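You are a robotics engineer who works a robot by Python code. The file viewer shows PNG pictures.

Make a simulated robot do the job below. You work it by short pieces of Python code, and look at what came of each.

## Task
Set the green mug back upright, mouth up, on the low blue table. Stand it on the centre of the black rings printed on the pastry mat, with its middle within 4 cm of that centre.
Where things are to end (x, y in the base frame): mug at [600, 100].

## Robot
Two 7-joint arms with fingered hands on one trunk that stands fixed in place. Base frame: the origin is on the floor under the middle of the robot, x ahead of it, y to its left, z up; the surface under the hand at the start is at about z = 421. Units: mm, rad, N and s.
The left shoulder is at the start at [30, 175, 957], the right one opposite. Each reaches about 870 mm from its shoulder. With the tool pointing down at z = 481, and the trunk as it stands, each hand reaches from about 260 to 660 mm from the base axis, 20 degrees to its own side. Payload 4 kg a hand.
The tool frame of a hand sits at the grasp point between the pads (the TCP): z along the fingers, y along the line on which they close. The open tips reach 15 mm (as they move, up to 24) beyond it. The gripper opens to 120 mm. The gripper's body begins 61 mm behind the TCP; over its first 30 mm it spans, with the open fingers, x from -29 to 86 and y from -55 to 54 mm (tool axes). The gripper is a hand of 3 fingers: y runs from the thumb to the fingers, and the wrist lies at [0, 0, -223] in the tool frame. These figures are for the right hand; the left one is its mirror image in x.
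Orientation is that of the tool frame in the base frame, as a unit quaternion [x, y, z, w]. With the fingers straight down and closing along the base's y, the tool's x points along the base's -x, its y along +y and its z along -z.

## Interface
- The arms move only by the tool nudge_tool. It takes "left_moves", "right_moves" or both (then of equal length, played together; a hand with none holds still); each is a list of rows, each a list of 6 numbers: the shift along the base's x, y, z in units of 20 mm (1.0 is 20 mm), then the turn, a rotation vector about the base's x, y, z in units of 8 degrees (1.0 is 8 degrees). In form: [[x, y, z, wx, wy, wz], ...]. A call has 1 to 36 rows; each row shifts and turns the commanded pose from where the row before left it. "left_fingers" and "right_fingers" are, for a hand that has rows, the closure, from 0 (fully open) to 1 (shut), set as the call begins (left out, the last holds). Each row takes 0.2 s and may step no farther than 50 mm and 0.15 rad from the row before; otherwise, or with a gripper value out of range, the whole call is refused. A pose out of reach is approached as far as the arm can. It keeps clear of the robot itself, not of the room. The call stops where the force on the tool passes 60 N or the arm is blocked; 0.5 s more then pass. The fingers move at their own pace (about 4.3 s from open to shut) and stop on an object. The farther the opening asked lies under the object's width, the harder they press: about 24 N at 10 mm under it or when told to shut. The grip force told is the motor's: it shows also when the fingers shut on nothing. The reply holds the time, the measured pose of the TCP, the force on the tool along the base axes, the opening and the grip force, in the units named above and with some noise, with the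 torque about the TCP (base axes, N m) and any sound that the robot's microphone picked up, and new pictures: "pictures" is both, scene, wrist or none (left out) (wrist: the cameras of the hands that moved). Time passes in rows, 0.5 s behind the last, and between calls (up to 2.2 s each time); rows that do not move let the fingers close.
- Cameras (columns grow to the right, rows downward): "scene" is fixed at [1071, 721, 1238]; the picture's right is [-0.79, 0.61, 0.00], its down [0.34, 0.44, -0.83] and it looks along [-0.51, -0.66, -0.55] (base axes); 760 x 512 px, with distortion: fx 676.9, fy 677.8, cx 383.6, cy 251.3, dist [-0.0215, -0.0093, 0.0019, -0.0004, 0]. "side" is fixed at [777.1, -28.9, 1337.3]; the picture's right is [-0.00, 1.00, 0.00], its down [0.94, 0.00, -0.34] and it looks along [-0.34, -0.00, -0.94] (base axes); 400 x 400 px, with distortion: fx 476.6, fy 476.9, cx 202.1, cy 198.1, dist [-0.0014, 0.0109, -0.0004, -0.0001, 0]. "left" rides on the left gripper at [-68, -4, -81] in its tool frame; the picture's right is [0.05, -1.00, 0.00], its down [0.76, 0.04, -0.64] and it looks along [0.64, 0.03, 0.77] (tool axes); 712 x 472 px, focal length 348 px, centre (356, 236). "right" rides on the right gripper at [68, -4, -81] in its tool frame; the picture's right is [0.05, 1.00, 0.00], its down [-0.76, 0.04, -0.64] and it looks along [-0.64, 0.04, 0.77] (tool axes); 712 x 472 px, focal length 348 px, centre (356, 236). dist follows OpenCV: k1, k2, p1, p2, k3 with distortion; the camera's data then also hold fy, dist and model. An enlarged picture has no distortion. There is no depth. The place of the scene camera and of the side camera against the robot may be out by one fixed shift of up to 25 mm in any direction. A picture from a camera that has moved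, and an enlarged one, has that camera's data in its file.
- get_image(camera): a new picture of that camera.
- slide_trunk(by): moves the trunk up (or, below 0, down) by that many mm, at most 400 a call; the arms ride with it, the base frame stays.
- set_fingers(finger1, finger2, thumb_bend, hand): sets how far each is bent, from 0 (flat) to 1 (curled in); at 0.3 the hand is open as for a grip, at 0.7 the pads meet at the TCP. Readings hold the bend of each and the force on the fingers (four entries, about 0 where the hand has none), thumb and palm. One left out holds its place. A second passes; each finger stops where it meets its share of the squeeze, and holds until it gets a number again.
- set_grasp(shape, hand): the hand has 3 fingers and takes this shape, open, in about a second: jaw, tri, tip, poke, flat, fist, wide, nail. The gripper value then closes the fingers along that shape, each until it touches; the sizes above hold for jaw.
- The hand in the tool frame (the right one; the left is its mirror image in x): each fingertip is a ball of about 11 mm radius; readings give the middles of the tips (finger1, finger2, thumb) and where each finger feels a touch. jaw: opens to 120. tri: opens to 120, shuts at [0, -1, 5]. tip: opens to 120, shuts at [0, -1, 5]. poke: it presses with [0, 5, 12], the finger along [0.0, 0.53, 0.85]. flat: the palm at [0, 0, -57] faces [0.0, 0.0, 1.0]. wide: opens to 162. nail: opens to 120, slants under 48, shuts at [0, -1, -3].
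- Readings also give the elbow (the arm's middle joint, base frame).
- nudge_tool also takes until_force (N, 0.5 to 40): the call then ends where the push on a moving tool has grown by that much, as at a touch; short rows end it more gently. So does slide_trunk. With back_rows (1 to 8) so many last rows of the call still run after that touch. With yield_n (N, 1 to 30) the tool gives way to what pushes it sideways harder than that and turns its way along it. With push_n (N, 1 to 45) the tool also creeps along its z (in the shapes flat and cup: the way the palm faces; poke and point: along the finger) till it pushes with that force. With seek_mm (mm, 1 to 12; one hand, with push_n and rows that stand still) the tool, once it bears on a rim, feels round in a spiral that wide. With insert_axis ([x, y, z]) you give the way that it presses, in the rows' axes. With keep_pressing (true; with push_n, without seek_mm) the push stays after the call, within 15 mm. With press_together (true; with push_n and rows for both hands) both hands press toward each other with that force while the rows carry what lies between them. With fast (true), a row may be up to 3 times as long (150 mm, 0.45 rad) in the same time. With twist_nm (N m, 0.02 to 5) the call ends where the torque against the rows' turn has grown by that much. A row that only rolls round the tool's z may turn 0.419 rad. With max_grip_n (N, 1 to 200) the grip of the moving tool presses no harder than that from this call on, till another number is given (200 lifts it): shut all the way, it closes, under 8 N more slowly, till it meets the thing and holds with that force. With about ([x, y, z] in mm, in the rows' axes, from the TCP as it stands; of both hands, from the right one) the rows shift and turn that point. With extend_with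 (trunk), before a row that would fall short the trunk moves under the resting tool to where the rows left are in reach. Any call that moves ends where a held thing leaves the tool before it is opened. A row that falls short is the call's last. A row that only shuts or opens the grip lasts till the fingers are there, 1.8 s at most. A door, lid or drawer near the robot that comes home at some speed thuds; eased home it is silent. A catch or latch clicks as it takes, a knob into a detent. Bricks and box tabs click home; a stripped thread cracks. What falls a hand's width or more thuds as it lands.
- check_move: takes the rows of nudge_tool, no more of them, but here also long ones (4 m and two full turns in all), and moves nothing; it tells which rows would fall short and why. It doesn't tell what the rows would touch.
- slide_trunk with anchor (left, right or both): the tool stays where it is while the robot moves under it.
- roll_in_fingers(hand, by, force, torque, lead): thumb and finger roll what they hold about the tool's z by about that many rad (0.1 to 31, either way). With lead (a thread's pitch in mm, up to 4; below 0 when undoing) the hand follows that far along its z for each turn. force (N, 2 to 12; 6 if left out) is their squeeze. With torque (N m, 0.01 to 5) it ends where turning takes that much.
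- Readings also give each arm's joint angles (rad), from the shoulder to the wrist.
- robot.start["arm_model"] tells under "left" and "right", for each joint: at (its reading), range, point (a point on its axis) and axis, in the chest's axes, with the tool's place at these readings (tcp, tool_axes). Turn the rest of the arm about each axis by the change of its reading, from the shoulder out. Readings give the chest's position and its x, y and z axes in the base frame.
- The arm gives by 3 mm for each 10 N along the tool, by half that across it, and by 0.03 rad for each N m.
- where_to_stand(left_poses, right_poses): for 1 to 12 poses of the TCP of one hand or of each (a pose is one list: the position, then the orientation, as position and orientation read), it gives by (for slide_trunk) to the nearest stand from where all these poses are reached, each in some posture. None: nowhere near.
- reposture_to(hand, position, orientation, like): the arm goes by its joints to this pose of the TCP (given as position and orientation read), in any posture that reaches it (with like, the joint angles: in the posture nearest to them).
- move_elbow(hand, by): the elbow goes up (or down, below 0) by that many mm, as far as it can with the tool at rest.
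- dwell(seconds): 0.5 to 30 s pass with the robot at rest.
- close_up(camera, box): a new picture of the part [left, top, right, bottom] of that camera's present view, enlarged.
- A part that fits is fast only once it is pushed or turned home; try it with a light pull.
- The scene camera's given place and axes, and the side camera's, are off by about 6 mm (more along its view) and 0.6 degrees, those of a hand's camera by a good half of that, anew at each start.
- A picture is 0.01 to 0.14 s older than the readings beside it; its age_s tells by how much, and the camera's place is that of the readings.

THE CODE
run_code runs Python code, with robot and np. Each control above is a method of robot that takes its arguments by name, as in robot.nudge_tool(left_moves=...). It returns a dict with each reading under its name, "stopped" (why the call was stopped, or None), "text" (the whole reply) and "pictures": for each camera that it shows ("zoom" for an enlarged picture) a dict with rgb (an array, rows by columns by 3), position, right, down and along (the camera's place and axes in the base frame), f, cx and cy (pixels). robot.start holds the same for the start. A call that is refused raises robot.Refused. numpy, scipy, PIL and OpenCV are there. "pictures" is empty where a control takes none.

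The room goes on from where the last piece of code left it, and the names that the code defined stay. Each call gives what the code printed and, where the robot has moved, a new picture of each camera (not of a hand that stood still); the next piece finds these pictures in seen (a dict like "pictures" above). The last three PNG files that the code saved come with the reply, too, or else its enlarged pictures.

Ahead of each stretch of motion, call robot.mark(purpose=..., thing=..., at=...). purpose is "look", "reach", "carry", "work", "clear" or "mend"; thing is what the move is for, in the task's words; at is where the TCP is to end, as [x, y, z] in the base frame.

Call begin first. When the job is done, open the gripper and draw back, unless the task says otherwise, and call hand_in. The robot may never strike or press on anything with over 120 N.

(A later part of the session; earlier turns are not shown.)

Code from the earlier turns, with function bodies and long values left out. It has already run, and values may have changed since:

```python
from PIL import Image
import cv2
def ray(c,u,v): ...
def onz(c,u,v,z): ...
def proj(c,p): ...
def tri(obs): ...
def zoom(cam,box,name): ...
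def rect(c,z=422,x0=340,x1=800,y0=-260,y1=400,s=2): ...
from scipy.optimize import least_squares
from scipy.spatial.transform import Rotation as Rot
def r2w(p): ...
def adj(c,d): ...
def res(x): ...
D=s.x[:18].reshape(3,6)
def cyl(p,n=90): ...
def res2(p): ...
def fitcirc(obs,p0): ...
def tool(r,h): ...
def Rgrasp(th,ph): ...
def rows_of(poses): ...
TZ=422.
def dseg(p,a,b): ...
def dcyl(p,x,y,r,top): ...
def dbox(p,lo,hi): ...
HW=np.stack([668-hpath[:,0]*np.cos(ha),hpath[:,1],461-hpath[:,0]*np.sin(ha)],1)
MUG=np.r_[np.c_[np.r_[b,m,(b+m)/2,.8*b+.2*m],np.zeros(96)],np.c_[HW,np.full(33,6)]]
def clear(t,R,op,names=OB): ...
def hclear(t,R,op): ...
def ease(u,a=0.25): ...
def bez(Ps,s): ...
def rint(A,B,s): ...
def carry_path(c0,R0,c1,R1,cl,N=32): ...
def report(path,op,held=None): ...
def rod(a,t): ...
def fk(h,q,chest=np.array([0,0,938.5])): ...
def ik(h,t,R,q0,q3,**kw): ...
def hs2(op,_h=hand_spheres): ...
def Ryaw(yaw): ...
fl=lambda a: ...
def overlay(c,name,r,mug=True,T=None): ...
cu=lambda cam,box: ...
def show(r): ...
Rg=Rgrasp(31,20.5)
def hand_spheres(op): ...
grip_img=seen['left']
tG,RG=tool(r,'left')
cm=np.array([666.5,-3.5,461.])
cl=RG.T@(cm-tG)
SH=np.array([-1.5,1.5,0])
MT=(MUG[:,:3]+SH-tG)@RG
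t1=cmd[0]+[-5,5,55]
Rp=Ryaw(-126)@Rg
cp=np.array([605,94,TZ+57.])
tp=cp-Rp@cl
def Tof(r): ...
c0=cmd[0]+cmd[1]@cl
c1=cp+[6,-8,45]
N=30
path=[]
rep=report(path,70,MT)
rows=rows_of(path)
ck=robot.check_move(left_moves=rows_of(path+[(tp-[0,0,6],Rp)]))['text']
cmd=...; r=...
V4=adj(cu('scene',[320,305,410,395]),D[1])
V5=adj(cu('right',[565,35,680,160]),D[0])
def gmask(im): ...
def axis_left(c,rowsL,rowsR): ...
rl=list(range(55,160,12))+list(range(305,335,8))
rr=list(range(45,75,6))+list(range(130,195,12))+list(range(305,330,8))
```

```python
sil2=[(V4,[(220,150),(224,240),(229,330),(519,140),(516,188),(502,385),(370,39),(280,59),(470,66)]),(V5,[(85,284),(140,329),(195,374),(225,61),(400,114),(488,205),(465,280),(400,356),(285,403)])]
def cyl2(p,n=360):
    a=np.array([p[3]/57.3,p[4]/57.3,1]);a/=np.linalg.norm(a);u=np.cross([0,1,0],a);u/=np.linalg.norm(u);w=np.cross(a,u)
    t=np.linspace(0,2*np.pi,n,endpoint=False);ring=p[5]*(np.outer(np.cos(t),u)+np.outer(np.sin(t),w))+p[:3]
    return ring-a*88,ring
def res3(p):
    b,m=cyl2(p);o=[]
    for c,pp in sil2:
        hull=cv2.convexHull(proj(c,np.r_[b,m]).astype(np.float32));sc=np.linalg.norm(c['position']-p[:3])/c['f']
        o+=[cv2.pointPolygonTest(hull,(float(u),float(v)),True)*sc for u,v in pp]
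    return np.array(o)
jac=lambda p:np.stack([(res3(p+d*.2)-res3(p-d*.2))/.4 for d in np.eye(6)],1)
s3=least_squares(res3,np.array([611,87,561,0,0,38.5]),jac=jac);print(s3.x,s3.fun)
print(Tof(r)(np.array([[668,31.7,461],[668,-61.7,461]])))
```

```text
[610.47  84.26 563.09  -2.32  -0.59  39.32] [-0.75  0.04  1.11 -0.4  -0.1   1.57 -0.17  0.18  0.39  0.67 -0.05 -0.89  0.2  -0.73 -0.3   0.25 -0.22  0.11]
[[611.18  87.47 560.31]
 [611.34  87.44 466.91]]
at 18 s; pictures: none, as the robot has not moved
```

```python
Rp2=Rot.from_euler('y',1.6,degrees=True).as_matrix()@Rp
c0=cmd[0]+cmd[1]@cl;cp=np.array([605,95,TZ+57.])
hs=[45,42,37,32,27,22,17,13,9.5,7,5,3.5,2,0.5,-1,-2.5,-4,-5.5,-7,-8.5]
path=[]
for h in hs:
    s_=float(ease(min(1,(45-h)/38),0.2));R=rint(cmd[1],Rp2,s_);c=c0+(cp-c0)*s_;c[2]=cp[2]+h;path.append((c-R@cl,R))
print(report(path[:-4],70,MT))
robot.mark(purpose='carry',thing='green mug',at=fl(cp-Rp2@cl))
r=robot.nudge_tool(left_moves=rows_of(path),until_force=3.0);show(r)
print(Tof(r)(np.array([[668,31.7,461],[668,-61.7,461]])))
V1=adj(cu('side',[210,170,390,350]),D[2]);V2=adj(cu('right',[500,0,712,160]),D[0]);V3=adj(cu('scene',[310,290,530,440]),D[1])
for c,n in[(V1,'o1'),(V2,'o2'),(V3,'o3')]:overlay(c,n,r,mug=False)
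```

```text
{'table': (25, 'cam', 15), 'pin': (32, 'cam', 14), 'dough': (19, 'finger', 15), 'cup': (26, 'palm', 15), 'plate': (16, 'wr', 15), 'spatula': (13, 'cam', 15), 'm_pin': (18, 8), 'm_dough': (38, 5)}
stopped stopped in row 17 (left hand): the force on the tool changed by as much as was asked; the commanded pose now lies on the row's line, as far along as the tool got
t 21.7
left_position [598.5, 101.7, 485.0]
left_orientation [0.773, -0.409, 0.423, 0.237]
left_contact_force [0.2, -0.5, -1.0]
left_moment [0.08, -0.01, -0.03]
left_opening 68.5
left_finger_force 22.2
left_bend [0.49, 0.47, 0.46]
left_finger forces [10.6, 11.1, 0.0, 0.1, 21.6, 0.0]
left_fingertips [[-14.5, 42.8, 5.2], [14.5, 45.0, 4.5], [-0.1, -47.7, 3.6]]
left_joint angles [0.023, 1.686, -0.677, 1.114, -1.136, -1.122, -1.035]
chest position [0.3, -0.6, 939.3]
[('left_touch', [[-14.2, 34.0, 7.1], [15.0, 37.5, 3.5], [0.7, -40.3, 3.7]]), ("left joints allow a turn about the tool's z of", [2.269, -4.014]), ('stopped in row 17 (left hand)', "the force on the tool changed by as much as was asked; the commanded pose now lies on the row's line, as far along as the tool got")]
[[605.02  95.42 515.43]
 [602.6   95.54 422.06]]
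at 22 s; pictures: scene, left, side, o1.png, o2.png, o3.png
```

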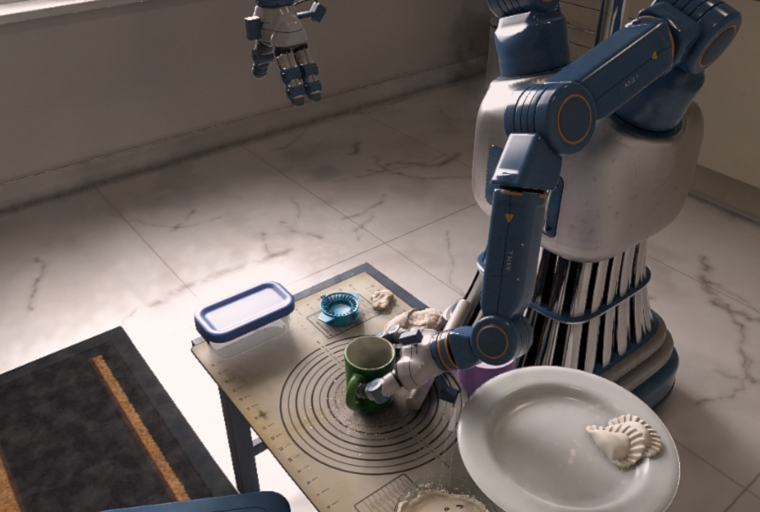

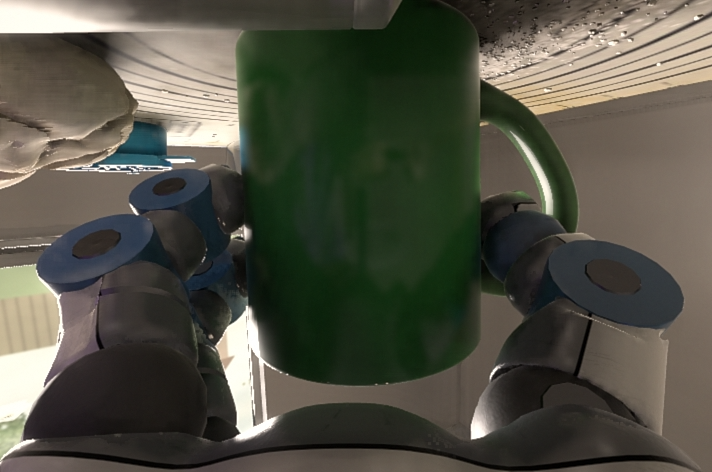

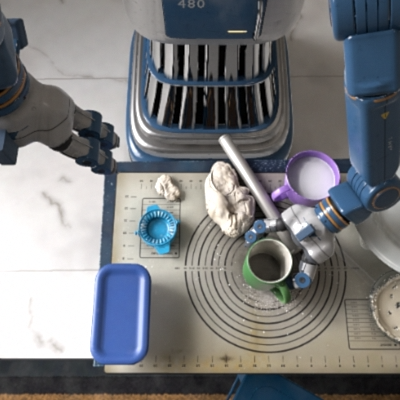

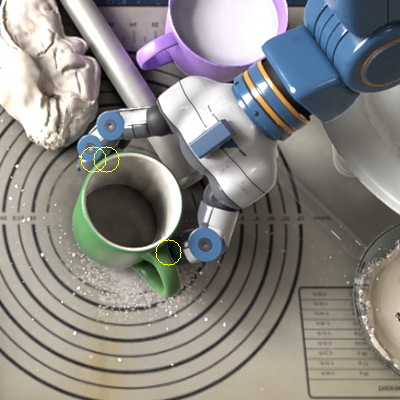

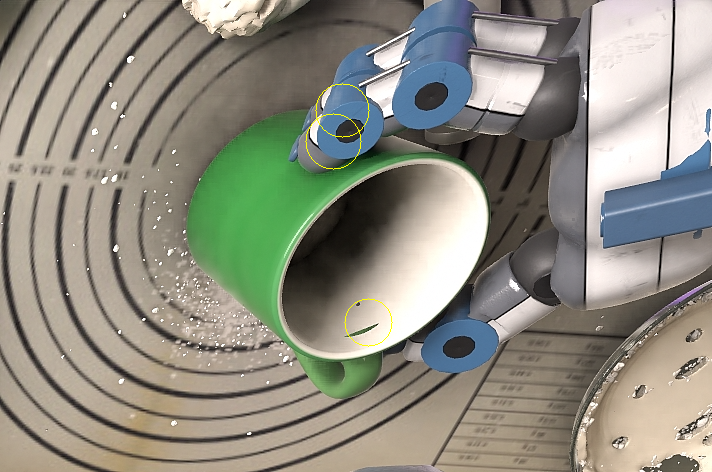

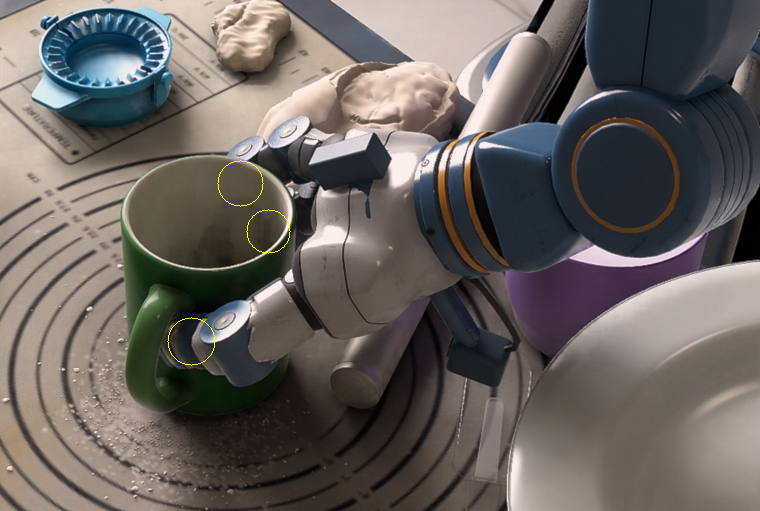

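```python
tP,RP=tool(r,'left');TP=Tof(r);HWp=TP(HW);cP=tP+RP@cl
back=-np.r_[RP[:2,2],0];back/=np.linalg.norm(back)
def mugclear(t,R,op):
    s,n=hand_spheres(op);s=np.r_[s,[[0,-op/2-17,15,4]]];w=t+s[:,:3]@R.T
    return (np.linalg.norm(w[:,None]-HWp[None],axis=2).min(1)-s[:,3]-6).min(),(dcyl(w,cP[0],cP[1],38,516)-s[:,3]).min()
from scipy.interpolate import PchipInterpolator
def outpath(b1,yaw,N=16):
    K=np.array([[0,0,0,0],[18,b1*.8,7,yaw*.75],[35,b1,22,yaw],[80,b1+2,66,yaw],[165,b1+35,145,yaw]])
    f=PchipInterpolator(K[:,0],K[:,1:]);o=[]
    ss=np.interp(np.arange(N+1)/N,[0,.125,.3,.5,.875,1],[0,6,24,62,153,165])
    for s_ in ss:
        b,u,y=f(s_);R=Rot.from_euler('z',y,degrees=True).as_matrix()@RP;o.append((cP+back*b+[0,0,u]-R@cl,R))
    return o
print(mugclear(tP,RP,78),mugclear(tP,RP,86),mugclear(tP,RP,90))
for b1 in(6,9,12,15):
    for yaw in(0,3,5,7):
        pth=outpath(b1,yaw);mc=np.array([mugclear(t,R,88) for t,R in pth]);rp=report(pth,88)
        print(b1,yaw,mc[:9,0].round(1),mc[:,1].min().round(1),{k:rp[k] for k in('plate','cup','dough')})
```

```text
(np.float64(1.6258372072948255), np.float64(-1.0034920766002244)) (np.float64(1.6496031241504454), np.float64(2.977280555396703)) (np.float64(-0.20513458168460907), np.float64(4.9686683416968975))
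6 0 [ 0.7  1.2  1.6  2.1  1.  -1.  -1.4  5.8 16.1] 4.0 {'plate': (16, 'cam', 7), 'cup': (24, 'cam', 4), 'dough': (13, 'finger', 0)}
6 3 [ 0.7  1.3  2.   3.4  2.7  1.4  1.6  7.7 17.3] 4.0 {'plate': (19, 'cam', 7), 'cup': (17, 'cam', 7), 'dough': (13, 'finger', 0)}
6 5 [ 0.7  1.4  2.3  4.2  3.9  3.   3.6  9.1 18.2] 4.0 {'plate': (19, 'wr', 0), 'cup': (13, 'cam', 6), 'dough': (13, 'finger', 0)}
6 7 [ 0.7  1.6  2.7  5.   5.1  4.5  5.6 10.6 19.3] 4.0 {'plate': (19, 'wr', 0), 'cup': (9, 'cam', 6), 'dough': (13, 'finger', 0)}
9 0 [ 0.7  1.4  2.1  3.6  3.   1.7  1.4  7.6 17.2] 4.0 {'plate': (14, 'cam', 6), 'cup': (23, 'cam', 4), 'dough': (13, 'finger', 0)}
9 3 [ 0.7  1.5  2.6  4.8  4.8  4.1  4.5  9.8 18.7] 4.0 {'plate': (16, 'cam', 7), 'cup': (16, 'cam', 7), 'dough': (13, 'finger', 0)}
9 5 [ 0.7  1.7  2.9  5.7  6.   5.7  6.5 11.3 19.8] 4.0 {'plate': (18, 'cam', 8), 'cup': (12, 'cam', 6), 'dough': (13, 'finger', 0)}
9 7 [ 0.7  1.8  3.3  6.6  7.2  7.3  8.6 13.  21. ] 4.0 {'plate': (19, 'wr', 0), 'cup': (8, 'cam', 6), 'dough': (13, 'finger', 0)}
12 0 [ 0.7  1.6  2.6  4.9  5.1  4.3  4.4  9.7 18.6] 4.0 {'plate': (11, 'cam', 6), 'cup': (22, 'cam', 5), 'dough': (13, 'finger', 0)}
12 3 [ 0.7  1.8  3.2  6.2  7.   6.8  7.5 12.1 20.4] 4.0 {'plate': (14, 'cam', 6), 'cup': (16, 'cam', 6), 'dough': (13, 'finger', 0)}
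12 5 [ 0.7  1.9  3.5  7.1  8.2  8.4  9.5 13.8 21.6] 4.0 {'plate': (16, 'cam', 6), 'cup': (11, 'cam', 6), 'dough': (13, 'finger', 0)}
12 7 [ 0.7  2.1  3.9  8.1  9.5 10.  11.6 15.5 22.9] 4.0 {'plate': (18, 'cam', 7), 'cup': (7, 'cam', 6), 'dough': (13, 'finger', 0)}
15 0 [ 0.7  1.8  3.2  6.3  7.3  7.   7.3 12.  20.3] 4.0 {'plate': (8, 'cam', 6), 'cup': (21, 'cam', 6), 'dough': (13, 'finger', 0)}
15 3 [ 0.7  2.   3.8  7.7  9.2  9.5 10.4 14.6 22.2] 4.0 {'plate': (11, 'cam', 6), 'cup': (15, 'cam', 6), 'dough': (13, 'finger', 0)}
15 5 [ 0.7  2.2  4.2  8.7 10.4 11.1 12.5 16.3 23.6] 4.0 {'plate': (13, 'cam', 7), 'cup': (11, 'cam', 6), 'dough': (13, 'finger', 0)}
15 7 [ 0.7  2.3  4.6  9.7 11.7 12.7 14.5 18.1 25. ] 4.0 {'plate': (16, 'cam', 5), 'cup': (6, 'cam', 6), 'dough': (13, 'finger', 0)}
at 22 s; pictures: none, as the robot has not moved
```

```python
pth=outpath(12,2.5)
ck=robot.check_move(left_moves=rows_of(pth))['text'];print(ck)
robot.mark(purpose='clear',thing='green mug',at=fl(pth[-1][0]))
r=robot.nudge_tool(left_moves=[[0.0]*6]*2,left_fingers=0.275);show(r)
if ck.startswith('every row') and r['left_opening']>83 and max(r['left_finger forces'])<0.6:
    r=robot.nudge_tool(left_moves=rows_of(pth));show(r);cmd=pth[-1]
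V1=adj(cu('side',[210,170,390,350]),D[2]);V2=adj(cu('right',[500,0,712,160]),D[0]);V3=adj(cu('scene',[310,290,530,440]),D[1])
for c,n in[(V1,'o1'),(V2,'o2'),(V3,'o3')]:overlay(c,n,r,mug=False)
```

```text
every row is in reach
left fingertips at the last pose, as now bent (base frame): [[537.0, 119.0, 614.0], [544.0, 105.0, 640.0], [613.0, 167.0, 626.0]]
stopped None
t 23.0
left_position [599.0, 101.4, 484.4]
left_orientation [0.773, -0.409, 0.423, 0.238]
left_contact_force [-0.2, 0.3, -0.7]
left_moment [0.02, 0.0, 0.0]
left_opening 88.4
left_finger_force 0.0
left_bend [0.41, 0.41, 0.41]
left_finger forces [0.0, 0.0, 0.0, 0.0, 0.1, 0.1]
left_fingertips [[-15.1, 53.2, 5.1], [15.8, 54.6, 5.5], [-0.3, -56.7, 3.2]]
left_joint angles [0.023, 1.688, -0.675, 1.115, -1.136, -1.122, -1.037]
chest position [0.3, -0.6, 939.4]
[('left_mean force', [0.36, -0.35, -0.05]), ('right_mean force', [-0.05, 0.26, 0.22]), ("left joints allow a turn about the tool's z of", [2.269, -4.014])]
stopped None
t 26.7
left_position [573.0, 141.8, 629.3]
left_orientation [0.781, -0.394, 0.427, 0.23]
left_contact_force [0.1, -0.2, -0.3]
left_moment [-0.01, -0.02, 0.04]
left_opening 87.7
left_finger_force 0.1
left_bend [0.41, 0.41, 0.41]
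left_finger forces [0.1, 0.0, 0.0, 0.0, 0.0, 0.0]
left_fingertips [[-14.8, 54.3, 5.0], [15.8, 54.6, 5.5], [-0.3, -56.7, 3.2]]
left_joint angles [-0.14, 1.279, -0.763, 1.635, -1.21, -1.237, -1.093]
chest position [0.3, -0.6, 939.7]
[("left joints allow a turn about the tool's z of", [2.443, -4.189])]
at 27 s; pictures: scene, left, side, o1.png, o2.png, o3.png
```

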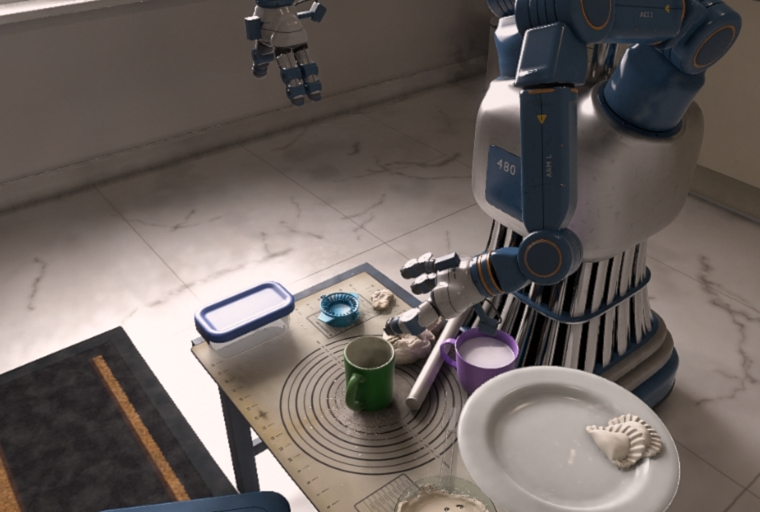

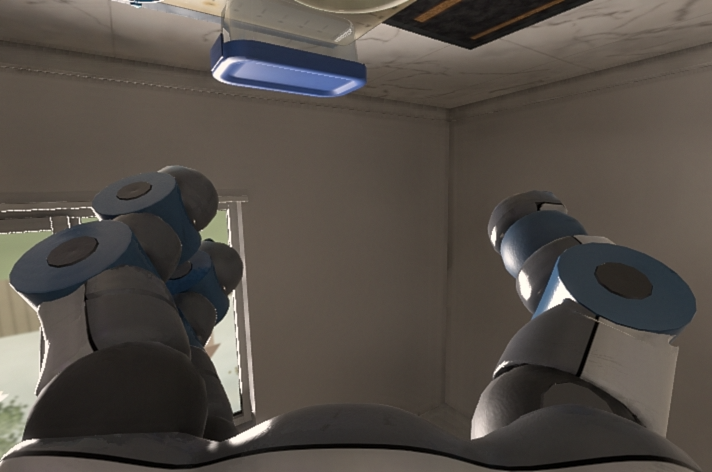

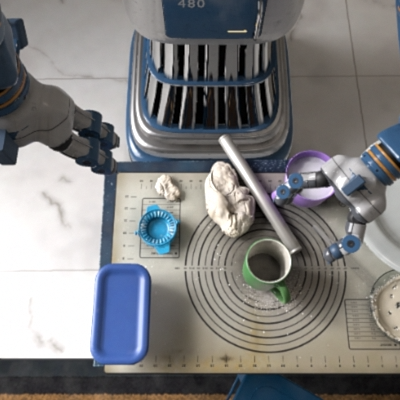

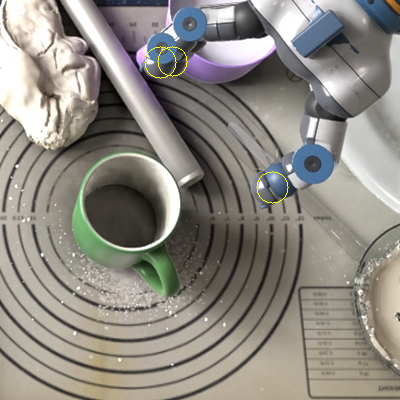

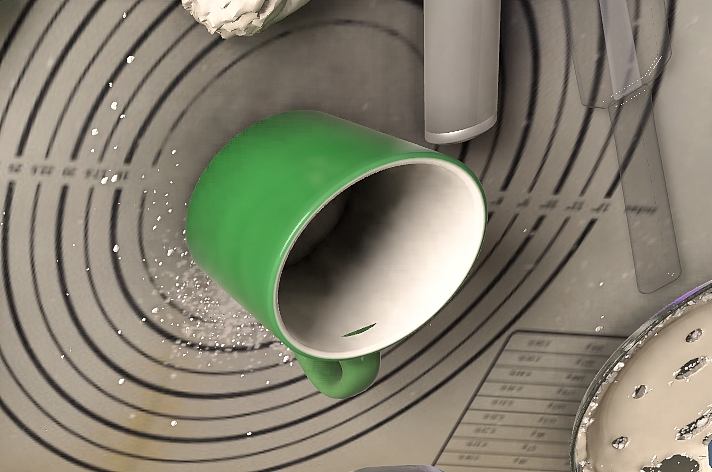

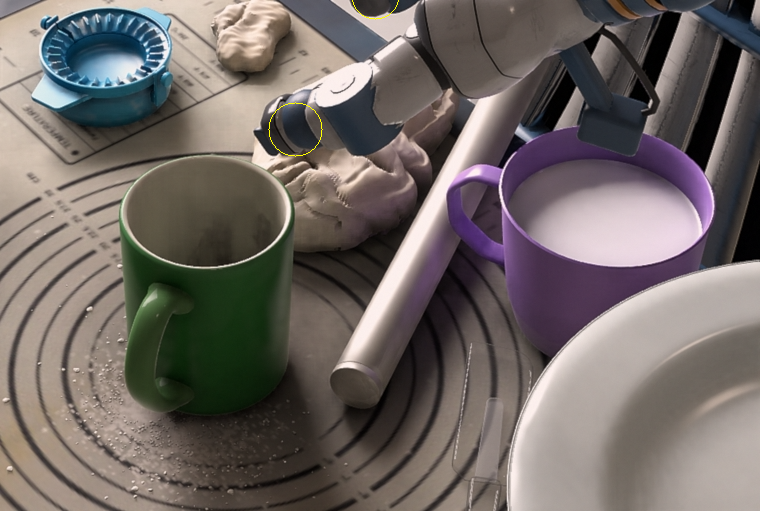

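```python
p,e=tri([(V1,131.5,201),(V2,381,256),(V3,207,212)]);print(p,e,np.hypot(p[0]-600,p[1]-100))
a=robot.start['pictures']['scene']['rgb'].astype(int);b=robot.get_image(camera='scene')['pictures']['scene']['rgb'].astype(int)
Image.fromarray(np.clip(np.abs(a-b)*3,0,255).astype(np.uint8)).save('diff.png')
```

```text
[605.    93.28 515.96] [1.3, 2.1, 1.3] 8.37093736067156
at 27 s; pictures: diff.png
```

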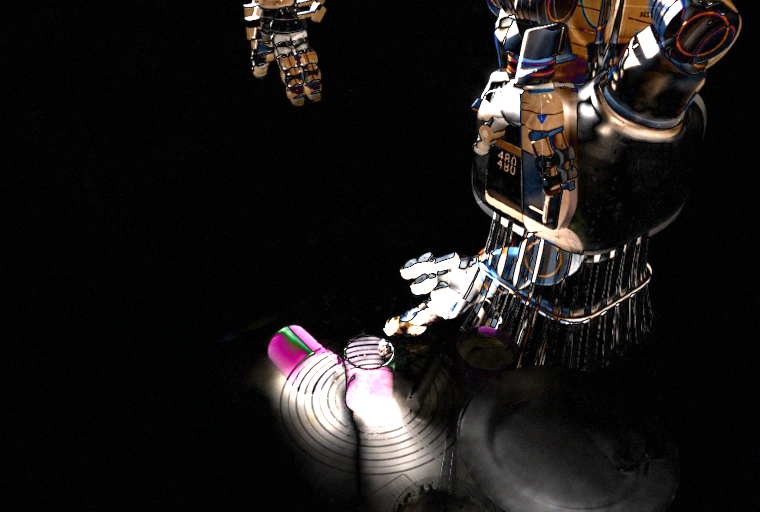

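Request:
hand_in()

```text
Handed in.
```

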